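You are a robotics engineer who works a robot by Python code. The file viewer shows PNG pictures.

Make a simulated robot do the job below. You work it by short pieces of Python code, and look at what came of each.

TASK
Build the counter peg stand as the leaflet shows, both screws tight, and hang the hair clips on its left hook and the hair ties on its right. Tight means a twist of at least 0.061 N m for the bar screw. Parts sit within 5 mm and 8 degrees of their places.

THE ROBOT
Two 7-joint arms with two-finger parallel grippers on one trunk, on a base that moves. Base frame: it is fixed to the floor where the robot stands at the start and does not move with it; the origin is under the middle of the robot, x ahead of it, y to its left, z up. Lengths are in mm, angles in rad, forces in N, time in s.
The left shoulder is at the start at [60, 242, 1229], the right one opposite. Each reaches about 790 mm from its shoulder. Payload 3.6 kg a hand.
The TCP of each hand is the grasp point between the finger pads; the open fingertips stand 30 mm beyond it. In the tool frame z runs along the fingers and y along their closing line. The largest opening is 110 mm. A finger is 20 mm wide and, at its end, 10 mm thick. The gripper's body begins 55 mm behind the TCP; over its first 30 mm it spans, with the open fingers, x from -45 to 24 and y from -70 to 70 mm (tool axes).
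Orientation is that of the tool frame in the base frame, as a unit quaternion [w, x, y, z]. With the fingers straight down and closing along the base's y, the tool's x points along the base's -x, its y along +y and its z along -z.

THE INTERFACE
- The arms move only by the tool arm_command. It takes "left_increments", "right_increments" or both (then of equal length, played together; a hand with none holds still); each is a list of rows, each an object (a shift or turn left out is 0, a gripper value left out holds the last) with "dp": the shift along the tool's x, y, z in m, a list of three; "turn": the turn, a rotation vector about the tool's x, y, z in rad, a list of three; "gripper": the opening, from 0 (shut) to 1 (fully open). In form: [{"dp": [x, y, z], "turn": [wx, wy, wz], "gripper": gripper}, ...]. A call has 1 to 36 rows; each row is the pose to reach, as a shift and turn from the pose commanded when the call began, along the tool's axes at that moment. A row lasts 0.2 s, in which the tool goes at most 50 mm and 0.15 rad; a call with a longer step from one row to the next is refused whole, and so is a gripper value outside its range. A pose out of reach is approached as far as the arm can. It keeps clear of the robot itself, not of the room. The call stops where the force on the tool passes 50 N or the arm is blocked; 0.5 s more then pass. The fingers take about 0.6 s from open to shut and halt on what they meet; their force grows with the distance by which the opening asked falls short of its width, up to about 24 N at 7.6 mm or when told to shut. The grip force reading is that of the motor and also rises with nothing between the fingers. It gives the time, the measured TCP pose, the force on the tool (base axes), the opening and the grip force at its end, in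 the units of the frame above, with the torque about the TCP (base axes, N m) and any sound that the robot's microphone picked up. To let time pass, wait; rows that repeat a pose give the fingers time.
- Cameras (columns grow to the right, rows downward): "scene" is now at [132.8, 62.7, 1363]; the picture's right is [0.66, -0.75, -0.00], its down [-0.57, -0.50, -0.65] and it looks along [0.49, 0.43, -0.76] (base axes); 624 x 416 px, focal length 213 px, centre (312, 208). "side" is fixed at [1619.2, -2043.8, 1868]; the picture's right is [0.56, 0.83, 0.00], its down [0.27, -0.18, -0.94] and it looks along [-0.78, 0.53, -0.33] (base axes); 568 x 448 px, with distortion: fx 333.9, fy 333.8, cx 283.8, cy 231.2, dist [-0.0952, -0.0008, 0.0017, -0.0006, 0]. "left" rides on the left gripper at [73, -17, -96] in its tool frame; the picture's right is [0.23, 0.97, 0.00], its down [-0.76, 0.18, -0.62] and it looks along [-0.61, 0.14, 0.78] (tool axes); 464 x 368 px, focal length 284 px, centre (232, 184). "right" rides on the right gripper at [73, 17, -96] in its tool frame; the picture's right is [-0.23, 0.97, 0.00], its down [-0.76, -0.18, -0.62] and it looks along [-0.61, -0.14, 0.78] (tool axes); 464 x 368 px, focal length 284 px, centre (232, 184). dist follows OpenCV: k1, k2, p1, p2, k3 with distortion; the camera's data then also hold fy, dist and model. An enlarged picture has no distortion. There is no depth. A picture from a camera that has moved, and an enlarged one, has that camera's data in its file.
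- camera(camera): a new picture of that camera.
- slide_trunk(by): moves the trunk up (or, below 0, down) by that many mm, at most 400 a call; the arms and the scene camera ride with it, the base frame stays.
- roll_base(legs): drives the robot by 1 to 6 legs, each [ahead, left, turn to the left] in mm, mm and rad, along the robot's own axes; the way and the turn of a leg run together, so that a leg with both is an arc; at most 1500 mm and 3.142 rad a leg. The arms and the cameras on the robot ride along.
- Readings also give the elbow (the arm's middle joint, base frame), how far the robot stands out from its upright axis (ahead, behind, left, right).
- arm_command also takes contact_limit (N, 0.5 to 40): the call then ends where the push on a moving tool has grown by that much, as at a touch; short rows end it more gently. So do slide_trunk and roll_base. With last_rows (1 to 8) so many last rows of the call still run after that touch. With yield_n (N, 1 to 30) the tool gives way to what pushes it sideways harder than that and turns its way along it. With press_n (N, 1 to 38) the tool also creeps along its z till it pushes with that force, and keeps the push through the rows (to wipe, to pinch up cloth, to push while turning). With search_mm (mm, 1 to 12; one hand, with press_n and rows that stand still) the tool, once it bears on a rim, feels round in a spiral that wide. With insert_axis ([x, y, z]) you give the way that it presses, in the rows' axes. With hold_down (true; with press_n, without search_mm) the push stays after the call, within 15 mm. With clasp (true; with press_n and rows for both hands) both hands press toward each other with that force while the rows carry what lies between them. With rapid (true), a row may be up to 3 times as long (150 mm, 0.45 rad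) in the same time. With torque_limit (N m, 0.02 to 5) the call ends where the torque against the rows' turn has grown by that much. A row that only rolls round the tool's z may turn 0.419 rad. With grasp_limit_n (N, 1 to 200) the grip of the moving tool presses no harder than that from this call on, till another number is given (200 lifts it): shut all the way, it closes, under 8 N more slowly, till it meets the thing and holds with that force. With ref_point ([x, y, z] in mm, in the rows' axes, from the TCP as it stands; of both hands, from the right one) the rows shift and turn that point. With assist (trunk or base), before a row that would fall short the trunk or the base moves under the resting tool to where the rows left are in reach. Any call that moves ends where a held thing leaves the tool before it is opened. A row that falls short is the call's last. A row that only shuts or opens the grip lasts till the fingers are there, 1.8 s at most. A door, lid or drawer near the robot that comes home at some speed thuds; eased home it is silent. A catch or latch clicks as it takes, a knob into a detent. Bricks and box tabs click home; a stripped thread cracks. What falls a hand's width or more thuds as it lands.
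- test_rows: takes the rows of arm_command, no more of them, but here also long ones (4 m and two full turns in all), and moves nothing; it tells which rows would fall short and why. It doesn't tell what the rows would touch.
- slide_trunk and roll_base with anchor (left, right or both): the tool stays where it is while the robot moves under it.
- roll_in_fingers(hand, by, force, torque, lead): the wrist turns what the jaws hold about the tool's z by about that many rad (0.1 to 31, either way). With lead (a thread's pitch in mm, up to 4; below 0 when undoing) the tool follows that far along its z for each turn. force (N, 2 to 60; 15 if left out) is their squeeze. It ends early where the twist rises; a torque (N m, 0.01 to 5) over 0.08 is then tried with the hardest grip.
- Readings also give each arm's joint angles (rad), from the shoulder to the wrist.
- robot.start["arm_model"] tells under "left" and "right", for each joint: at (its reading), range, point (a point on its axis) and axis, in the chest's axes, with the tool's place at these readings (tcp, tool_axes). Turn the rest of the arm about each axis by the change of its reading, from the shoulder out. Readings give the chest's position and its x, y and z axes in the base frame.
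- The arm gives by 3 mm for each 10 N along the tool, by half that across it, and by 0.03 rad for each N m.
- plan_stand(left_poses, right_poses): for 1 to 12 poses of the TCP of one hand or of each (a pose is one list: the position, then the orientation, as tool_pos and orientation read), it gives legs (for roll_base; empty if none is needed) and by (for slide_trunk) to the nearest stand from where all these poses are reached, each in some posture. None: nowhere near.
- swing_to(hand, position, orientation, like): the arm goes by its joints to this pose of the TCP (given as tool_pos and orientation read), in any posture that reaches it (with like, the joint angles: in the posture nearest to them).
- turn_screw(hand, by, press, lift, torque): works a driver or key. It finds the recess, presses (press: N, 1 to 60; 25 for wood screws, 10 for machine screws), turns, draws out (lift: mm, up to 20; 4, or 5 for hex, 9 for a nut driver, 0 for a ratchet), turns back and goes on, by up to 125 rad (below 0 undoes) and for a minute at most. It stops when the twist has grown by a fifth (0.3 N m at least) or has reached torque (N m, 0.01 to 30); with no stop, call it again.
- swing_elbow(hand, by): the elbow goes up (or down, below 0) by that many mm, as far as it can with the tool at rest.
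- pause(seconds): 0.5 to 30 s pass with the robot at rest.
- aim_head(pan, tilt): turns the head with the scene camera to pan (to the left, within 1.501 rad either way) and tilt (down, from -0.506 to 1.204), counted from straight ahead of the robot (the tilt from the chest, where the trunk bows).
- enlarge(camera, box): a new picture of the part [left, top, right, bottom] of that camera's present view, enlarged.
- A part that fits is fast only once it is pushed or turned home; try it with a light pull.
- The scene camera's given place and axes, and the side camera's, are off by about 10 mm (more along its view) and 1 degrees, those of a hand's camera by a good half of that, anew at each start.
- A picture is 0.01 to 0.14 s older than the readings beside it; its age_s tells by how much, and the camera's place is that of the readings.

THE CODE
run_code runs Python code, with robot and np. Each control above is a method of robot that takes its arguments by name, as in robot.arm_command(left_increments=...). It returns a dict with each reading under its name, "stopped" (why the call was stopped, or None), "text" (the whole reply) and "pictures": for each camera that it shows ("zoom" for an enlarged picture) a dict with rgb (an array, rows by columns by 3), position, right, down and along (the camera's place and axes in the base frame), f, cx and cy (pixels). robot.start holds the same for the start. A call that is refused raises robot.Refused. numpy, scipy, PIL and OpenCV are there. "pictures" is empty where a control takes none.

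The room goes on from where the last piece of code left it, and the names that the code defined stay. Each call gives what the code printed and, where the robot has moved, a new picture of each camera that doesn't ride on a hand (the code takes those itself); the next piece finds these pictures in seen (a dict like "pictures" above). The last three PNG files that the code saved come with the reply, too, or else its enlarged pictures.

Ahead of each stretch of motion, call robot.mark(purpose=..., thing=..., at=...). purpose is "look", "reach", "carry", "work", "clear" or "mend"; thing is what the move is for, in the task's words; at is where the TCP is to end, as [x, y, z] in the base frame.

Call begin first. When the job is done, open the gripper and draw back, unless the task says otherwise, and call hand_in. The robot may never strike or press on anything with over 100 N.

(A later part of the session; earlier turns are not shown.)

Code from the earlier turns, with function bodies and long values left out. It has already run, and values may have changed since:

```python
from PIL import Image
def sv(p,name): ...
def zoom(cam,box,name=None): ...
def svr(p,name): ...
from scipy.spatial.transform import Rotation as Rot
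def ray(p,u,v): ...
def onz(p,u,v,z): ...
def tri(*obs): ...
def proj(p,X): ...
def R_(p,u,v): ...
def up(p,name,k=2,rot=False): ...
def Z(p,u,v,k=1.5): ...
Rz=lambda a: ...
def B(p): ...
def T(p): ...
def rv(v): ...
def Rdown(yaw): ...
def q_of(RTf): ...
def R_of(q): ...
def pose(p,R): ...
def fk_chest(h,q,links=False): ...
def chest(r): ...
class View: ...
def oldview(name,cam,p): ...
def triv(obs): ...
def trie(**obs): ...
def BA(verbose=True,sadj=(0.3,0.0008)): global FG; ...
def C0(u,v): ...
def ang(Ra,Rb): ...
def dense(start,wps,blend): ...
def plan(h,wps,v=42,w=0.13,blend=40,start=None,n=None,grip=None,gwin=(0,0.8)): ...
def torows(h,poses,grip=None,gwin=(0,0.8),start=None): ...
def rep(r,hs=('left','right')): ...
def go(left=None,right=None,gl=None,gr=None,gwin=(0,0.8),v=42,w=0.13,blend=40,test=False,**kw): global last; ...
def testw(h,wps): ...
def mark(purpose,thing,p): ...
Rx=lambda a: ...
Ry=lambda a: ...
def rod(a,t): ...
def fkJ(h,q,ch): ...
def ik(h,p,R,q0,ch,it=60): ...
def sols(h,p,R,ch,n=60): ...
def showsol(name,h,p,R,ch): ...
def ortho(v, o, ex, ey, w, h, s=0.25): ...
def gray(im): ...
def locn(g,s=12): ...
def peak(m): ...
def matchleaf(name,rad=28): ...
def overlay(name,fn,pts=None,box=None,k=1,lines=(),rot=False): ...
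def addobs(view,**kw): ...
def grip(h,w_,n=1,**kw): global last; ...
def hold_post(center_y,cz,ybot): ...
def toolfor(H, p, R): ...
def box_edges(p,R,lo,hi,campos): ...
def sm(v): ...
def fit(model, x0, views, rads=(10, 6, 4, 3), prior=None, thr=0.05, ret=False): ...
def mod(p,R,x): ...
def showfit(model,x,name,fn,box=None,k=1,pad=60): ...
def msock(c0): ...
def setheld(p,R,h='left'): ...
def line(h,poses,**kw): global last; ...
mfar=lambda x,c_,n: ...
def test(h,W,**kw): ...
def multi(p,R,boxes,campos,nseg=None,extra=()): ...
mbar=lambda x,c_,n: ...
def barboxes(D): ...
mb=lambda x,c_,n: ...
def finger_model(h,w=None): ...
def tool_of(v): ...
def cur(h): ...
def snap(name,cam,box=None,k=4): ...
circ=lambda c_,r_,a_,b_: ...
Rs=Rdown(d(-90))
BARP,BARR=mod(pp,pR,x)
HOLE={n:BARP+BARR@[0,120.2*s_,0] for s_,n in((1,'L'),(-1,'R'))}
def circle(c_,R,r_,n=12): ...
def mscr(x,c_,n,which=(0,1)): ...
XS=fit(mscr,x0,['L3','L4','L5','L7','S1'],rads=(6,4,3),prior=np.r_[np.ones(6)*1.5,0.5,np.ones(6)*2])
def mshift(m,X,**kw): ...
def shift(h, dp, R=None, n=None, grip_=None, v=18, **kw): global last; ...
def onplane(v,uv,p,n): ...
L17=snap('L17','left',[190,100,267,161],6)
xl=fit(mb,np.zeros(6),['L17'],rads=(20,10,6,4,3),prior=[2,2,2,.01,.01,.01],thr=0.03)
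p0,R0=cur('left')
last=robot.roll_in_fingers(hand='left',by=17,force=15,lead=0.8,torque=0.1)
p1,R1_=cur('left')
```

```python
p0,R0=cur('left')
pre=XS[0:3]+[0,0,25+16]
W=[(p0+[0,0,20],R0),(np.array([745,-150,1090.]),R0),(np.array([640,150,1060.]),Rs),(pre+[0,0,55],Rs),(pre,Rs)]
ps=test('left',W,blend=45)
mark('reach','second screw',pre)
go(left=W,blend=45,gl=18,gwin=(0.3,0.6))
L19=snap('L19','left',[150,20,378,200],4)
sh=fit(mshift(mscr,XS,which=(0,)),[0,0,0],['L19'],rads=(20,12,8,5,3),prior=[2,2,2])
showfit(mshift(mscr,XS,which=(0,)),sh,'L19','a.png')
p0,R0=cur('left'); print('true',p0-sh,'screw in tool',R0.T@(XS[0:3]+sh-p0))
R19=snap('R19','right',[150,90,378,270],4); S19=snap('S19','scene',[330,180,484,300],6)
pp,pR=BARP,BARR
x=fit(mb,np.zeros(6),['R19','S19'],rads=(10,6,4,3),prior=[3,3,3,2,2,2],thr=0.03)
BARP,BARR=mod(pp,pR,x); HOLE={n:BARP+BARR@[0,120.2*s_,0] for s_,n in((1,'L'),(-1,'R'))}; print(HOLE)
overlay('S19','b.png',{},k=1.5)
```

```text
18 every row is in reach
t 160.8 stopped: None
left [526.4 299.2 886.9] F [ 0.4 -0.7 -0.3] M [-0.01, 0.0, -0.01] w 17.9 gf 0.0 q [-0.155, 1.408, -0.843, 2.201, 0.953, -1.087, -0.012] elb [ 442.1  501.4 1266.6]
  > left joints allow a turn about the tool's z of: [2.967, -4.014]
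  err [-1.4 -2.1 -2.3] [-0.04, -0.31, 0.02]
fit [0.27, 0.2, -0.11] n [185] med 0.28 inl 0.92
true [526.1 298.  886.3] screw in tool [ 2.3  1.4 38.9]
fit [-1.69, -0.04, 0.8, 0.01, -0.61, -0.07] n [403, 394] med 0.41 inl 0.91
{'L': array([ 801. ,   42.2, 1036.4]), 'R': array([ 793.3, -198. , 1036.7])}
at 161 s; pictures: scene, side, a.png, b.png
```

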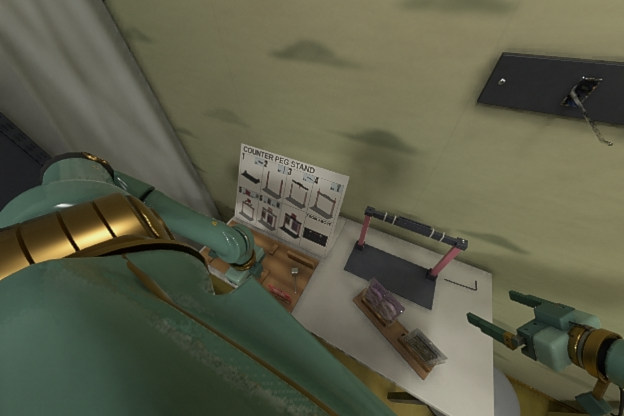

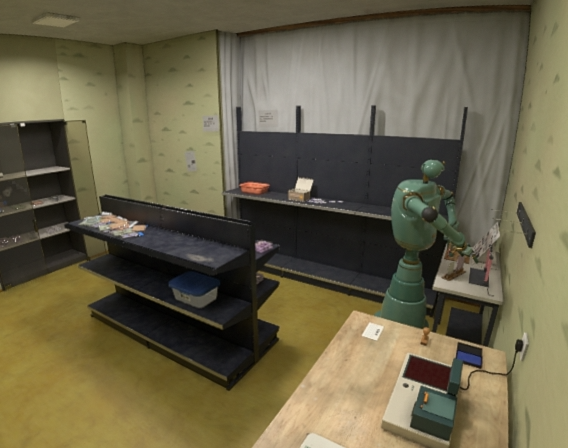

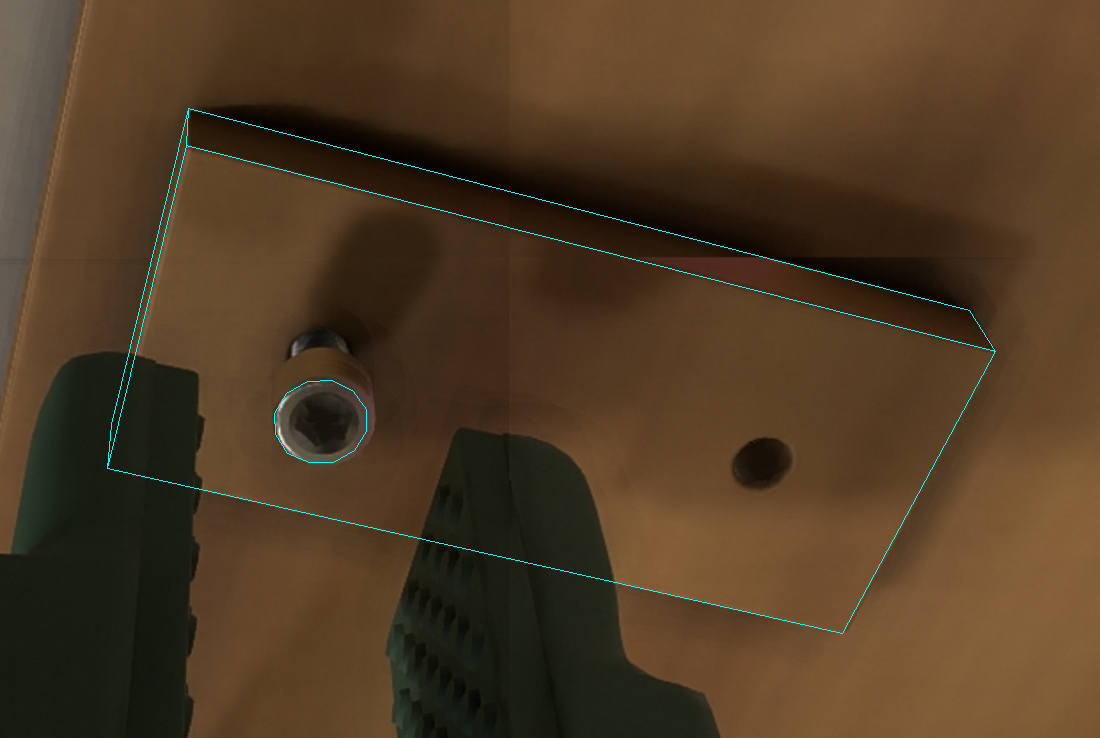

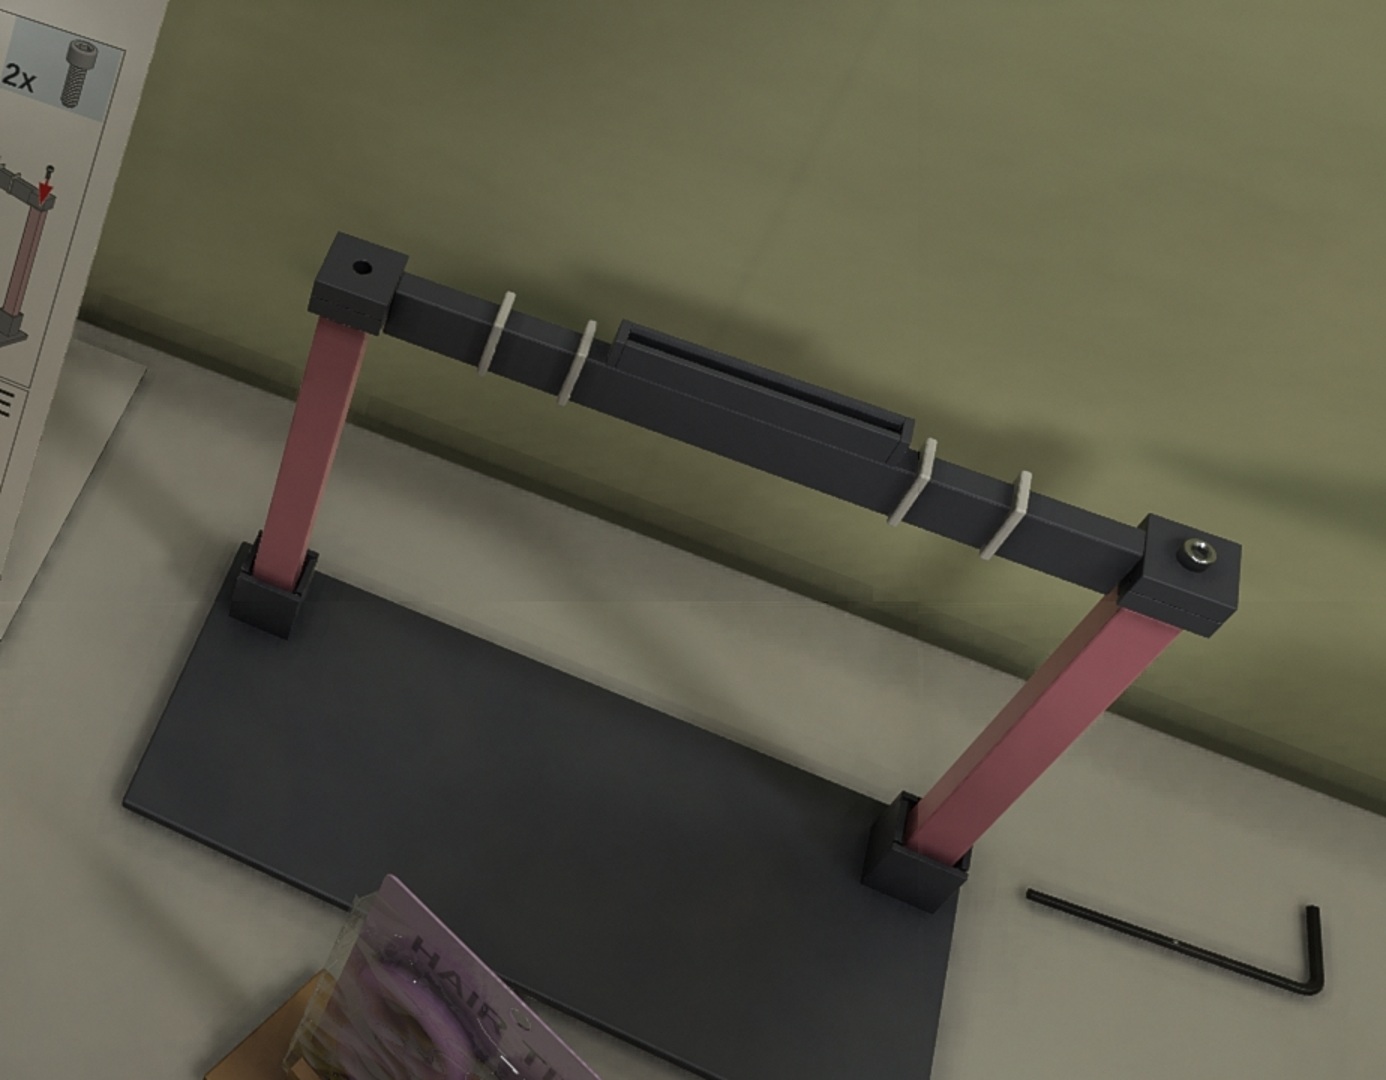

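```python
dp=R0@(R0.T@(XS[0:3]+sh-p0)-[-0.1,0.2,25.0])
mark('reach','second screw',p0+dp)
shift('left',dp,Rs,v=8)
L20=snap('L20','left',[150,20,378,200],4)
sh=fit(mshift(mscr,XS,which=(0,)),[0,0,0],['L20'],rads=(16,12,8,5,3),prior=[2,2,2])
p0,R0=cur('left'); st_=R0.T@(XS[0:3]+sh-p0); print('screw in tool',st_)
assert abs(st_[0])<0.9 and abs(st_[1])<1.3 and abs(st_[2]-25)<0.9
grip('left',0)
p0,R0=cur('left')
hov=HOLE['L']+[0,0,49]
W=[(p0+[0,0,70],R0),(np.array([640,190,1060.]),Rs),(hov+[-25,20,12],Rs),(hov,Rs)]
ps=test('left',W,blend=40)
mark('carry','second screw',hov)
go(left=W,blend=40)
L21=snap('L21','left',[120,20,348,200],4); R21=snap('R21','right',[295,165,372,226],6); S21=snap('S21','scene',[330,170,434,239],6)
overlay('L21','a.png',HOLE); overlay('R21','b.png',HOLE,k=2); overlay('S21','c.png',HOLE,k=2)
```

```text
t 162.0 stopped: None
left [528.4 300.7 873.8] F [-0.4  0.  -0.3] M [-0.04, -0.04, -0.02] w 17.9 gf 0.1 q [-0.15, 1.375, -0.85, 2.147, 0.962, -1.068, -0.058] elb [ 438.7  495.9 1256.4]
  > left joints allow a turn about the tool's z of: [2.967, -4.014]
fit [1.14, 0.32, 0.07] n [175] med 0.39 inl 0.90
screw in tool [-0.6 -0.1 25.9]
t 162.5 stopped: None
left [528.1 299.8 872.5] F [0.7 0.3 0.9] M [-0.02, 0.01, -0.03] w 6.7 gf 23.8 q [-0.15, 1.374, -0.85, 2.147, 0.958, -1.07, -0.056] elb [ 438.7  495.9 1256.4]
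  > left joints allow a turn about the tool's z of: [2.967, -4.014]
14 every row is in reach
t 166.3 stopped: None
left [ 801.    42.  1086.6] F [-0.2  0.1  0.3] M [-0.03, 0.0, 0.01] w 6.7 gf 23.7 q [1.045, 0.501, -0.897, 1.539, 1.95, -2.407, 0.377] elb [ 635.5  270.6 1201. ]
  > left joints allow a turn about the tool's z of: [3.491, -2.793]
  err [-0.2  0.6  0.5] [0.04, -0.14, 0.26]
at 166 s; pictures: scene, side, a.png, b.png, c.png
```

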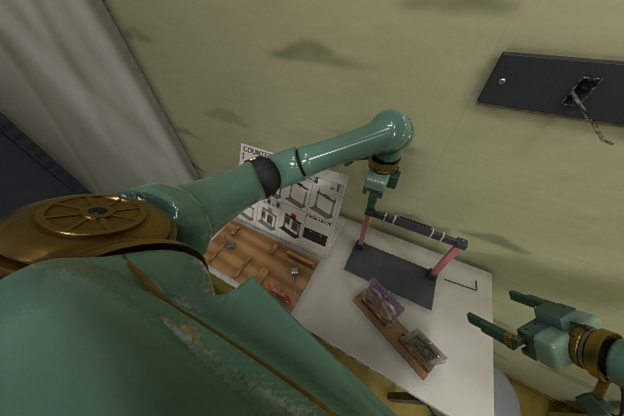

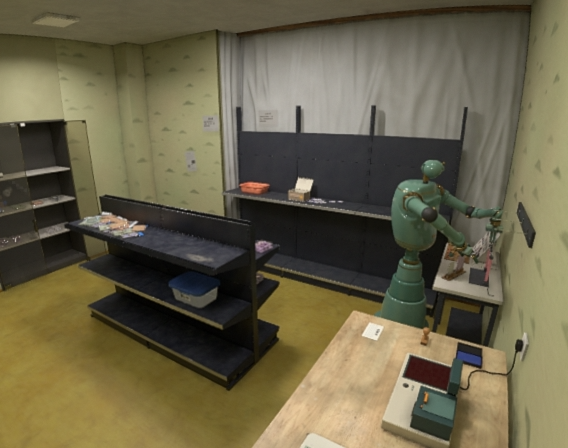

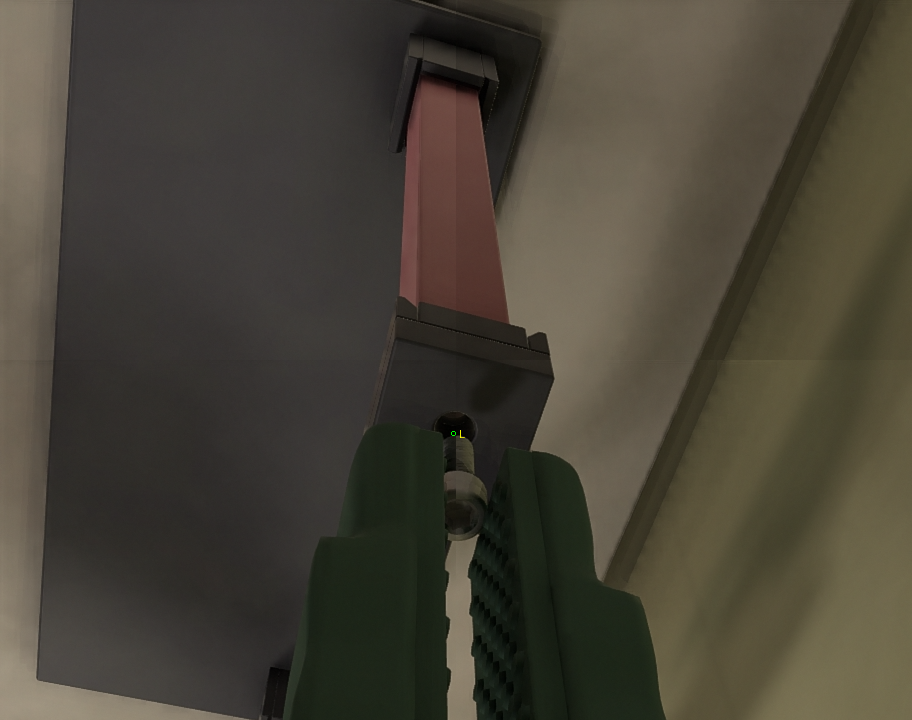

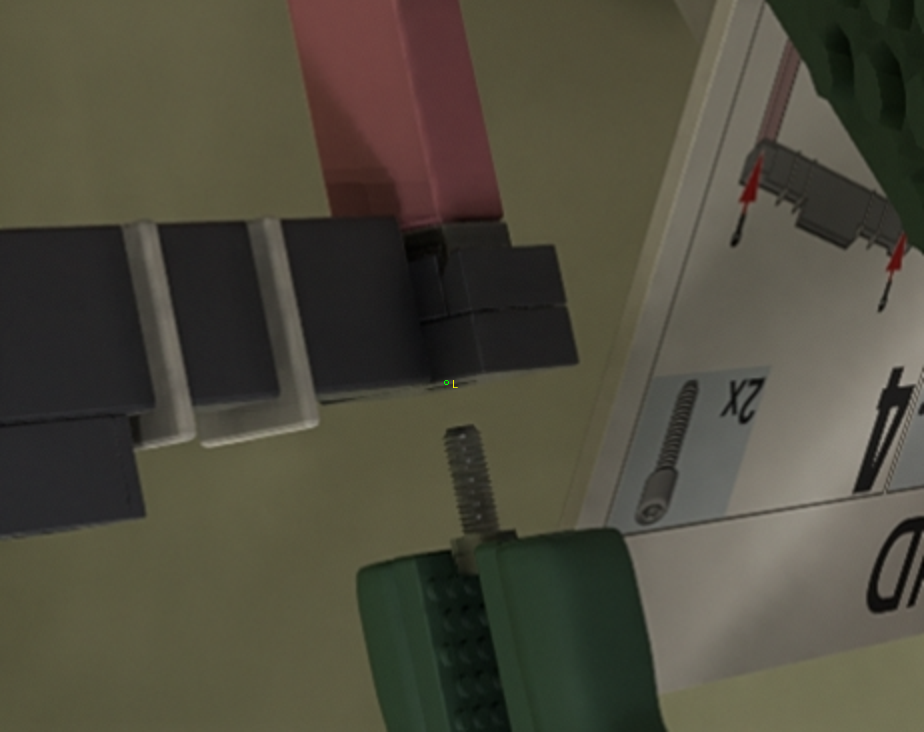

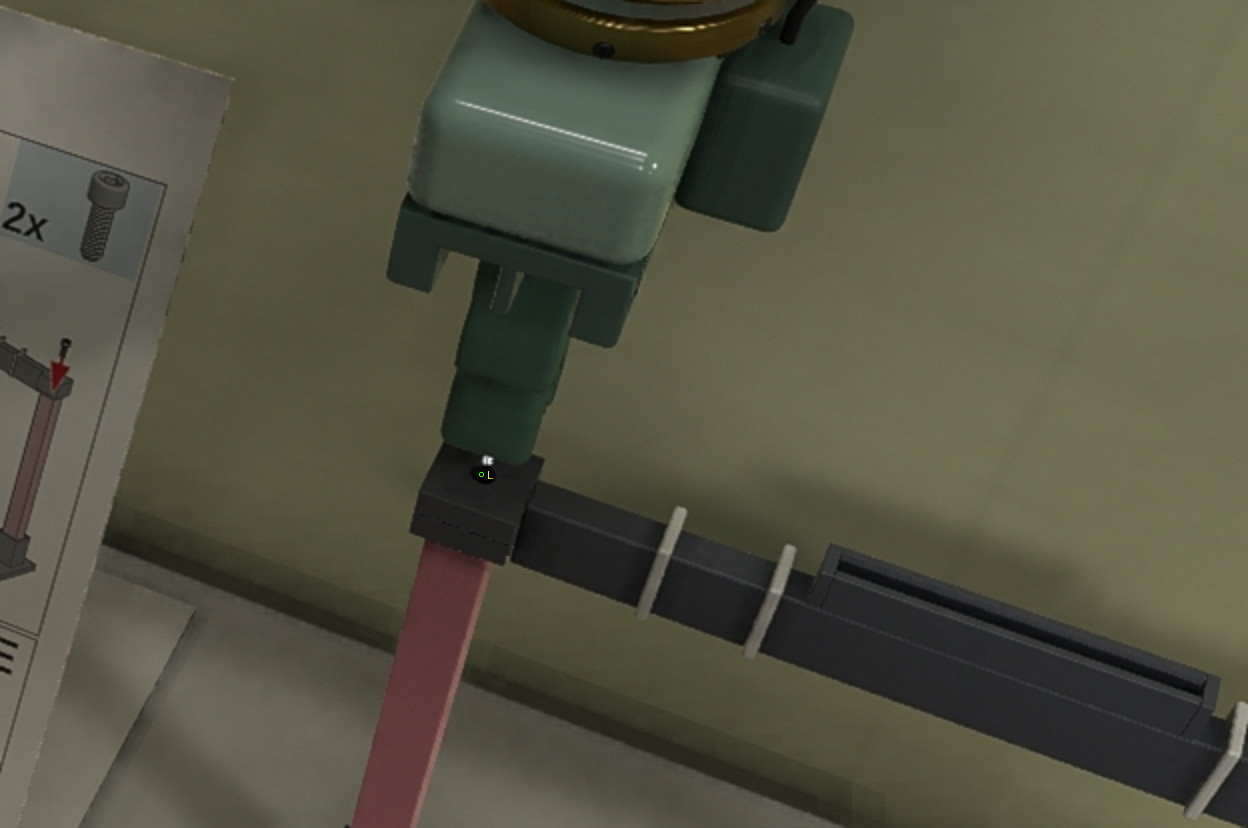

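```python
p0,R0=cur('left')
poses=[(p0+np.array([0,0,-z]),R0) for z in(1.5,3.5,5,6.5,8.5,11,13,14,15,16)]
mark('carry','second screw',poses[-1][0])
line('left',poses,contact_limit=3)
print(cur('left')[0]-p0)
L22=snap('L22','left',[190,100,267,161],6); R22=snap('R22','right',[295,165,372,226],6)
overlay('L22','a.png',{},k=2); overlay('R22','b.png',{},k=2)
```

```text
t 168.7 stopped: None
left [ 800.8   42.6 1071.2] F [ 0.4 -0.9  0.9] M [-0.02, 0.02, -0.02] w 6.7 gf 24.1 q [1.005, 0.49, -0.881, 1.525, 1.885, -2.372, 0.333] elb [ 629.7  269.2 1195.2]
  > left joints allow a turn about the tool's z of: [3.491, -2.793]
[  0.5   0.1 -15.6]
at 169 s; pictures: scene, side, a.png, b.png
```

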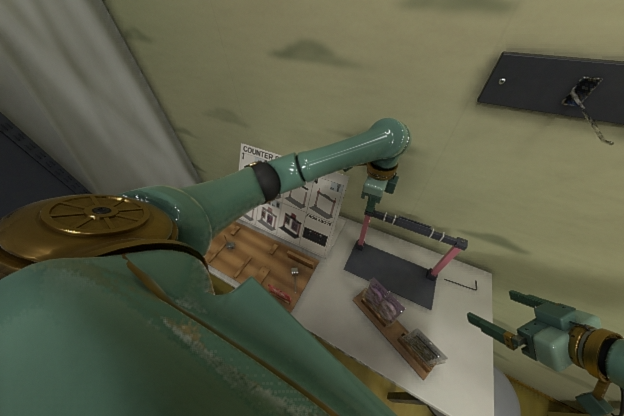

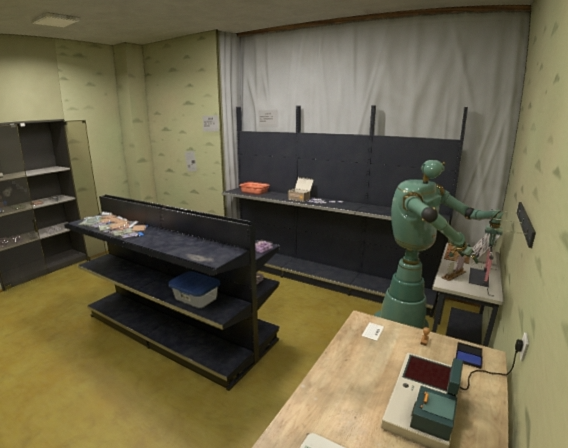

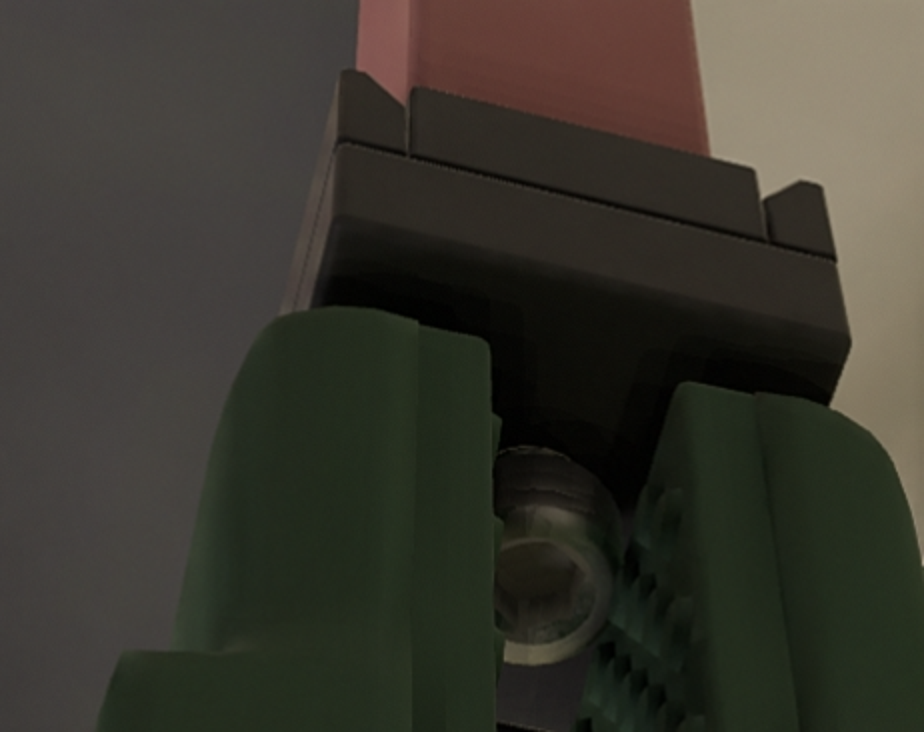

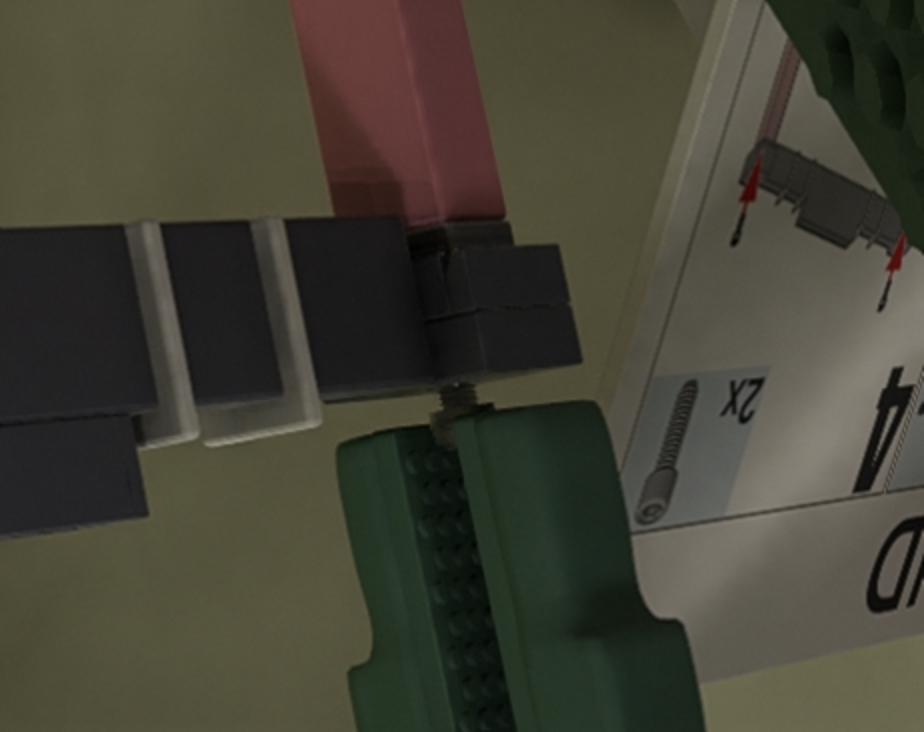

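```python
p0,R0=cur('left')
mark('work','second screw',p0+[0,0,-3.2])
last=robot.roll_in_fingers(hand='left',by=30,force=15,lead=0.8,torque=0.1); rep(last,['left'])
p1,R1_=cur('left'); print(p1-p0,np.degrees(Rot.from_matrix(R1_@R0.T).as_rotvec()))
L23=snap('L23','left',[190,100,267,161],6); R23=snap('R23','right',[295,165,372,226],6)
overlay('L23','a.png',{},k=2); overlay('R23','b.png',{},k=2)
```

```text
t 230.9 stopped: None
left [ 803.    41.8 1069.7] F [ 0.4  0.  -0.5] M [0.02, -0.03, -0.01] w 14.5 gf 0.1 q [1.143, 0.557, -1.105, 1.501, 1.909, -2.147, -2.913] elb [ 641.   282.1 1224.2]
  > fingers rolled: 21.991
  > strokes: 8
[ 1.8 -0.9 -1.5] [  0.6   0.4 178.9]
at 231 s; pictures: scene, side, a.png, b.png
```

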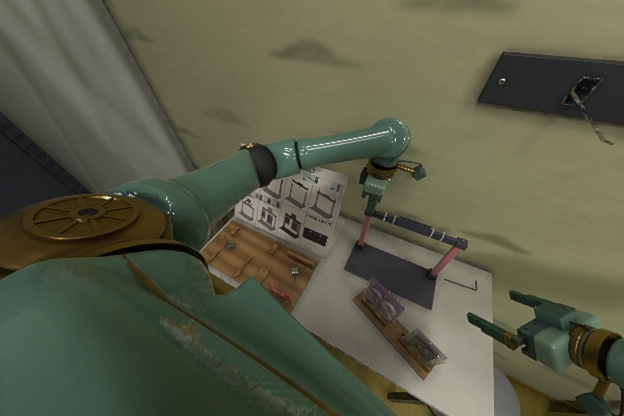

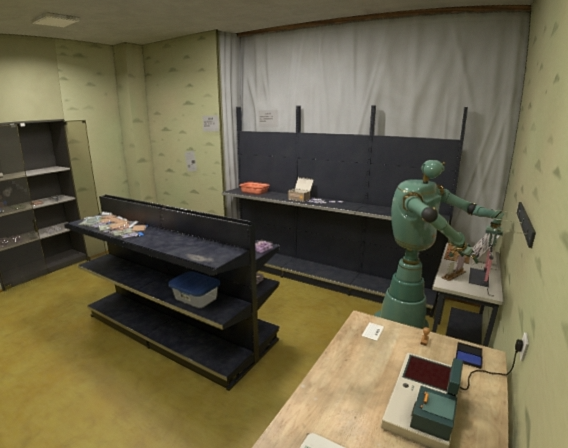

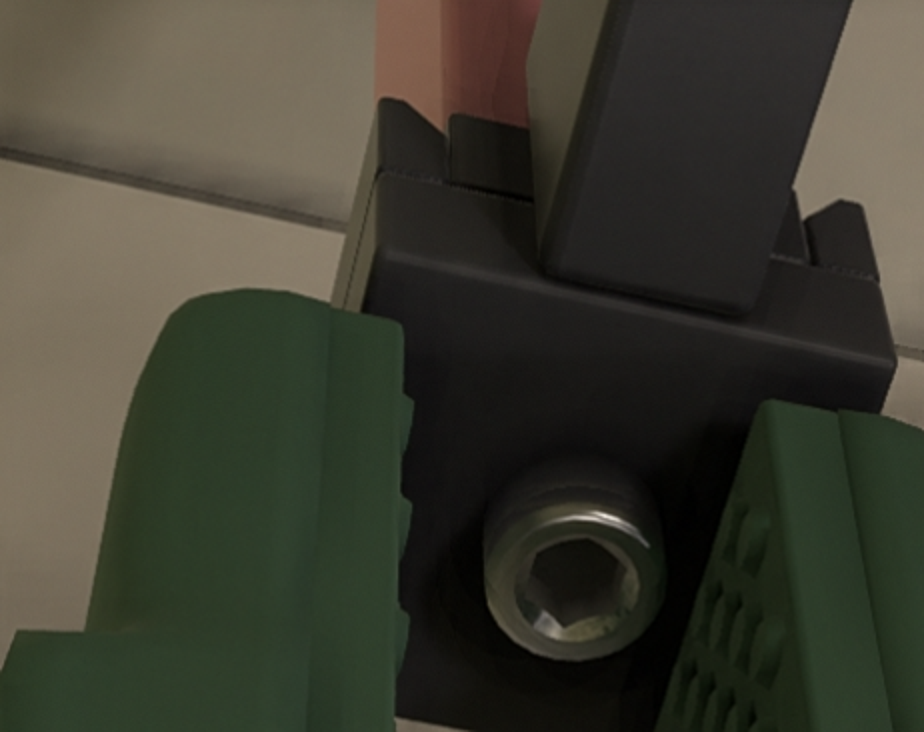

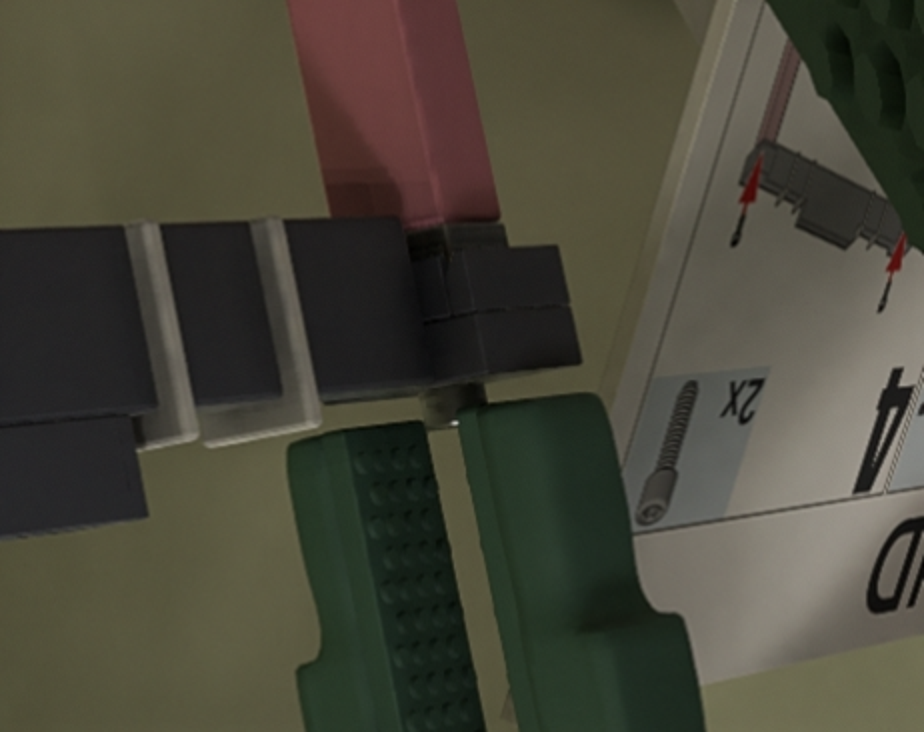

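```python
p0,R0=cur('left')
L23b=snap('L23b','left',[120,0,348,200],4)
pp,pR=BARP,BARR
xl=fit(mb,np.zeros(6),['L23b'],rads=(20,10,6,4,3),prior=[2,2,2,.01,.01,.01],thr=0.03)
ht=R0.T@(HOLE['L']+xl[:3]-p0); print('hole in tool',ht)
for z in(ht[2]-5,ht[2]-5.5): print('head',R0.T@(onplane(L23,(287.5,293),p0+z*R0[:,2],R0[:,2])-p0))
showfit(mb,xl,'L23b','a.png')
overlay('R23','b.png',{},box=[180,160,280,240],k=9)
```

```text
fit [1.09, -0.36, 1.57, 0.0, 0.01, 0.62] n [342] med 0.75 inl 0.74
hole in tool [ 0.1  0.8 30.9]
head [ 0.2  1.9 25.9]
head [ 0.5  1.8 25.4]
at 231 s; pictures: a.png, b.png
```

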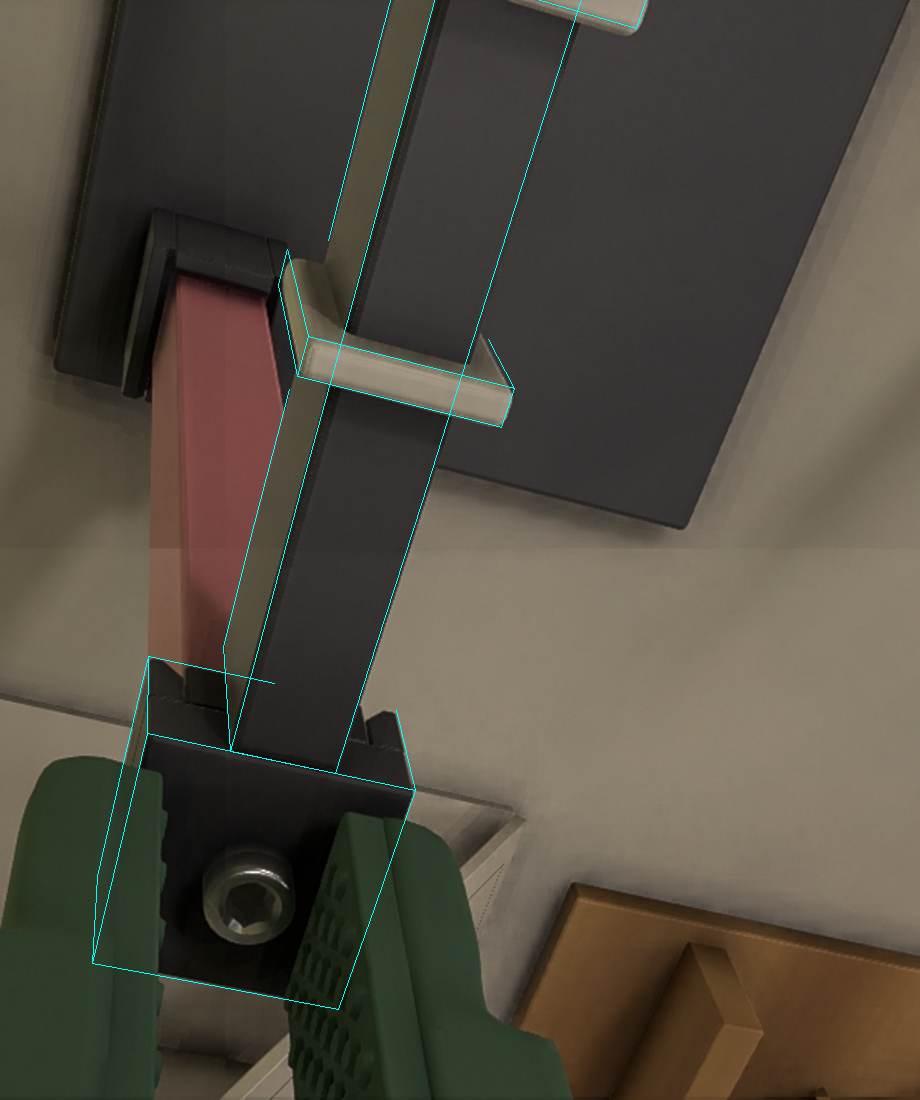

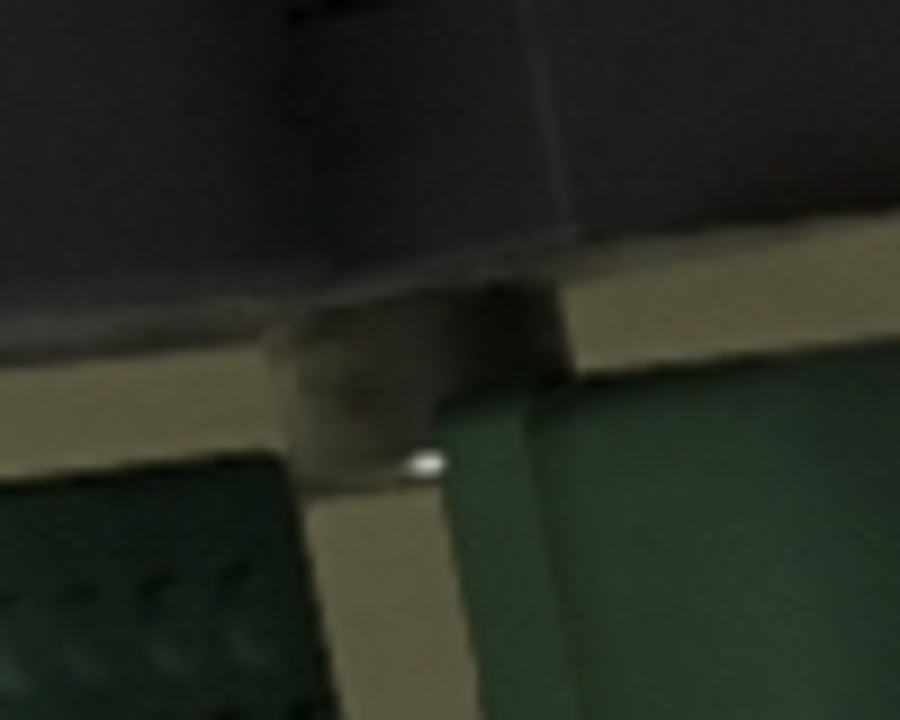

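```python
dp=R0@[0.5,1.0,0]+[0,0,-2.0]
mark('work','second screw',p0+dp)
shift('left',dp,n=2)
p0,R0=cur('left')
last=robot.roll_in_fingers(hand='left',by=6.5,force=15,lead=0.8,torque=0.1); rep(last,['left'])
p1,R1_=cur('left'); print(p1-p0,np.degrees(Rot.from_matrix(R1_@R0.T).as_rotvec()))
L24=snap('L24','left',[190,100,267,161],6); R24=snap('R24','right',[295,165,372,226],6)
overlay('L24','a.png',{},k=2); overlay('R24','b.png',{},box=[160,140,300,250],k=6)
```

```text
t 231.8 stopped: None
left [ 800.7   41.8 1067.9] F [0.  0.3 0.6] M [-0.04, 0.01, 0.0] w 14.5 gf 0.2 q [1.138, 0.557, -1.105, 1.504, 1.904, -2.143, -2.911] elb [ 643.2  280.9 1223.1]
  > left joints allow a turn about the tool's z of: [0.175, -6.283]
t 263.3 stopped: None
left [ 803.5   41.7 1067.4] F [-0.   0.4  0. ] M [0.0, 0.0, -0.02] w 13.5 gf 0.0 q [1.367, 0.618, -1.461, 1.504, 1.958, -1.833, -0.096] elb [ 656.9  289.9 1276.1]
  > fingers rolled: 6.493
  > strokes: 4
[ 2.7 -0.8 -1. ] [  1.2   1.2 167.4]
at 263 s; pictures: scene, side, a.png, b.png
```

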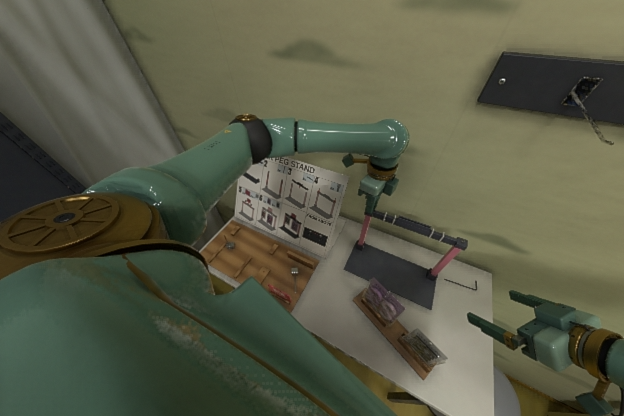

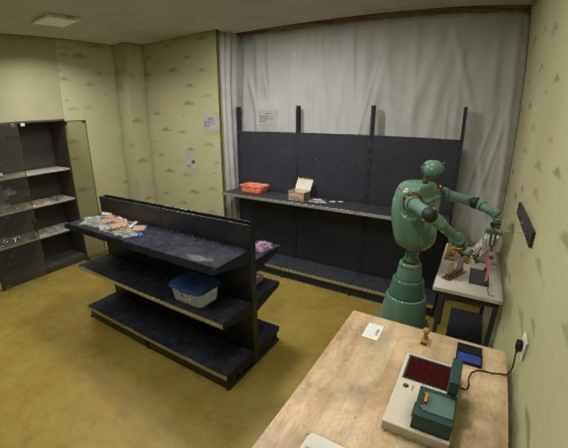

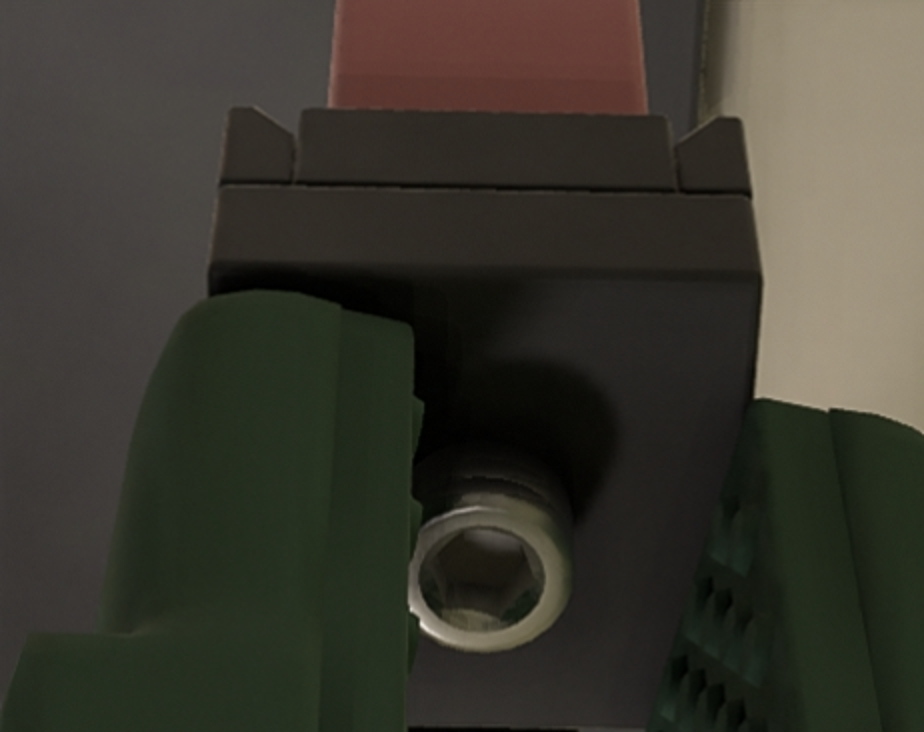

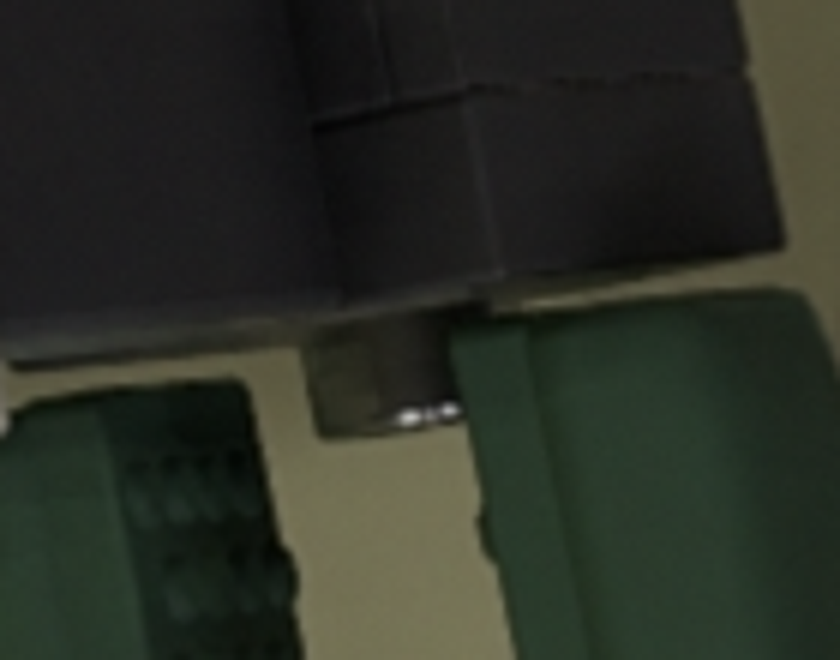

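```python
p0,R0=cur('left'); print(R0[:,2].round(4).tolist(),np.degrees(np.arctan2(R0[1,1],R0[0,1])))
head=p0+R0@[0.1,-1.9,27.5]
yaw0=np.arctan2(R0[1,1],R0[0,1])-np.pi/2; Rv=Rdown(yaw0)
tp=head-Rv@[0,0,27.5]; print(tp-p0)
mark('work','second screw',tp)
shift('left',tp-p0,Rv,n=2)
L25=snap('L25','left',[190,100,267,161],6); R25=snap('R25','right',[295,165,372,226],6)
overlay('L25','a.png',{},k=2); overlay('R25','b.png',{},box=[160,140,300,250],k=6)
```

```text
[-0.0064, -0.0117, -0.9999] -13.408251695534473
[-2.   0.2  0. ]
t 264.7 stopped: None
left [ 801.2   41.2 1067.5] F [-0.4 -0.6  0.1] M [0.02, 0.01, -0.02] w 13.5 gf 0.1 q [1.372, 0.614, -1.47, 1.515, 1.958, -1.843, -0.077] elb [ 656.4  292.1 1279. ]
  > left joints allow a turn about the tool's z of: [3.316, -3.491]
at 265 s; pictures: scene, side, a.png, b.png
```

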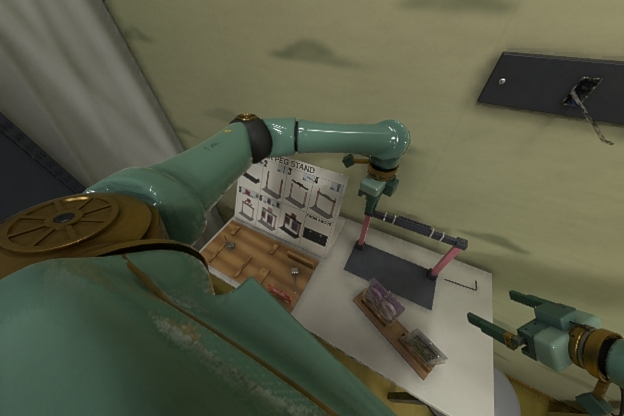

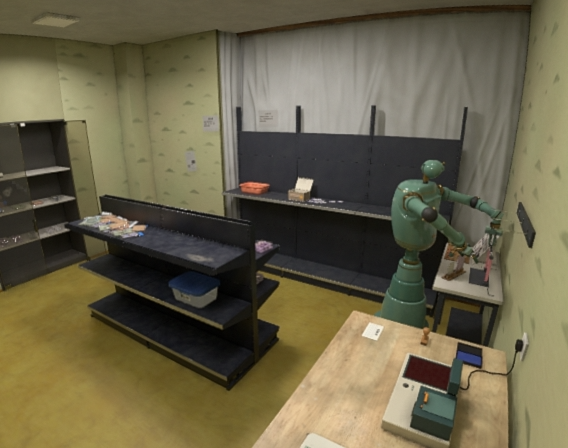

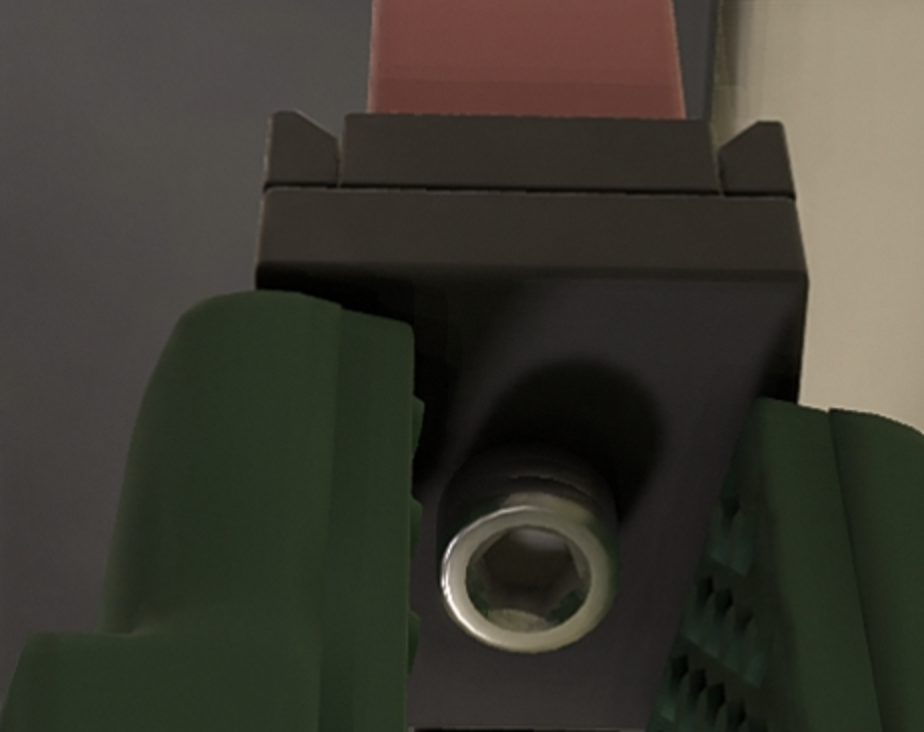

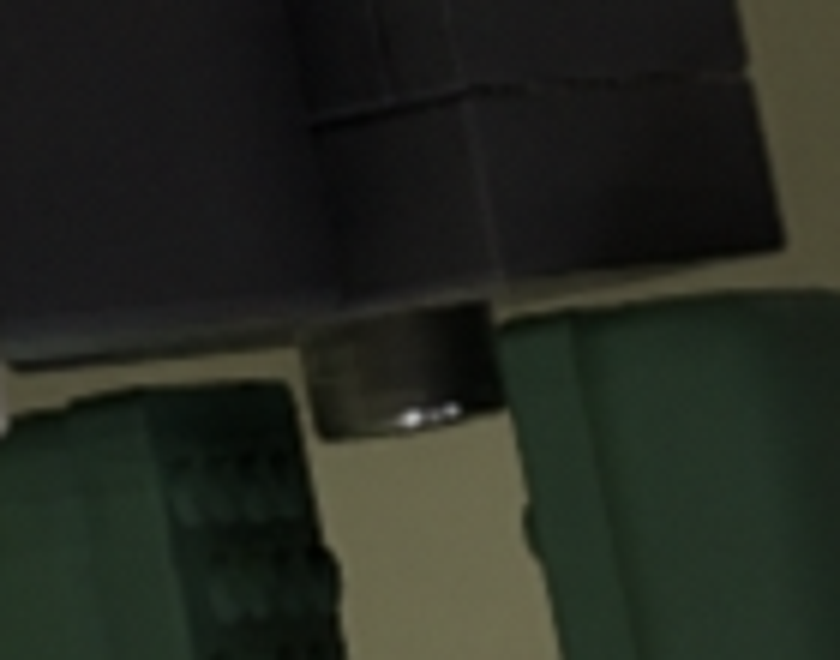

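```python
grip('left',0,grasp_limit_n=200)
La=snap('La','left',[190,100,267,161],6)
last=robot.arm_command(left_increments=[{'turn':[0,0,0.06*(i+1)]} for i in range(20)],torque_limit=0.08); rep(last,['left'])
Lb=snap('Lb','left',[190,100,267,161],6)
p1,R1_=cur('left'); print(np.degrees(Rot.from_matrix(R1_@Rv.T).as_rotvec()))
Image.fromarray(np.hstack([La.img[200:360,190:350],Lb.img[200:360,190:350]])).resize((1280,640),Image.BICUBIC).save('a.png')
```

```text
t 265.3 stopped: None
left [ 801.2   40.7 1067.4] F [0.4 0.9 2. ] M [0.03, -0.0, 0.0] w 7.4 gf 24.1 q [1.372, 0.613, -1.471, 1.517, 1.953, -1.843, -0.072] elb [ 655.6  288.9 1279.3]
  > left joints allow a turn about the tool's z of: [3.316, -3.491]
t 271.2 stopped: stopped in row 18 (left hand): the torque grew by the amount asked; the commanded pose is now the measured one
left [ 801.6   41.1 1067.9] F [ 0.7 -0.   1.9] M [0.0, 0.0, -0.04] w 6.2 gf 24.3 q [1.302, 0.602, -1.36, 1.513, 1.937, -1.937, -0.983] elb [ 652.9  287.4 1262.6]
  > left joints allow a turn about the tool's z of: [2.094, -4.189]
  > stopped in row 18 (left hand): the torque grew by the amount asked; the commanded pose is now the measured one
[  0.5   0.2 -54. ]
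at 271 s; pictures: scene, side, a.png
```

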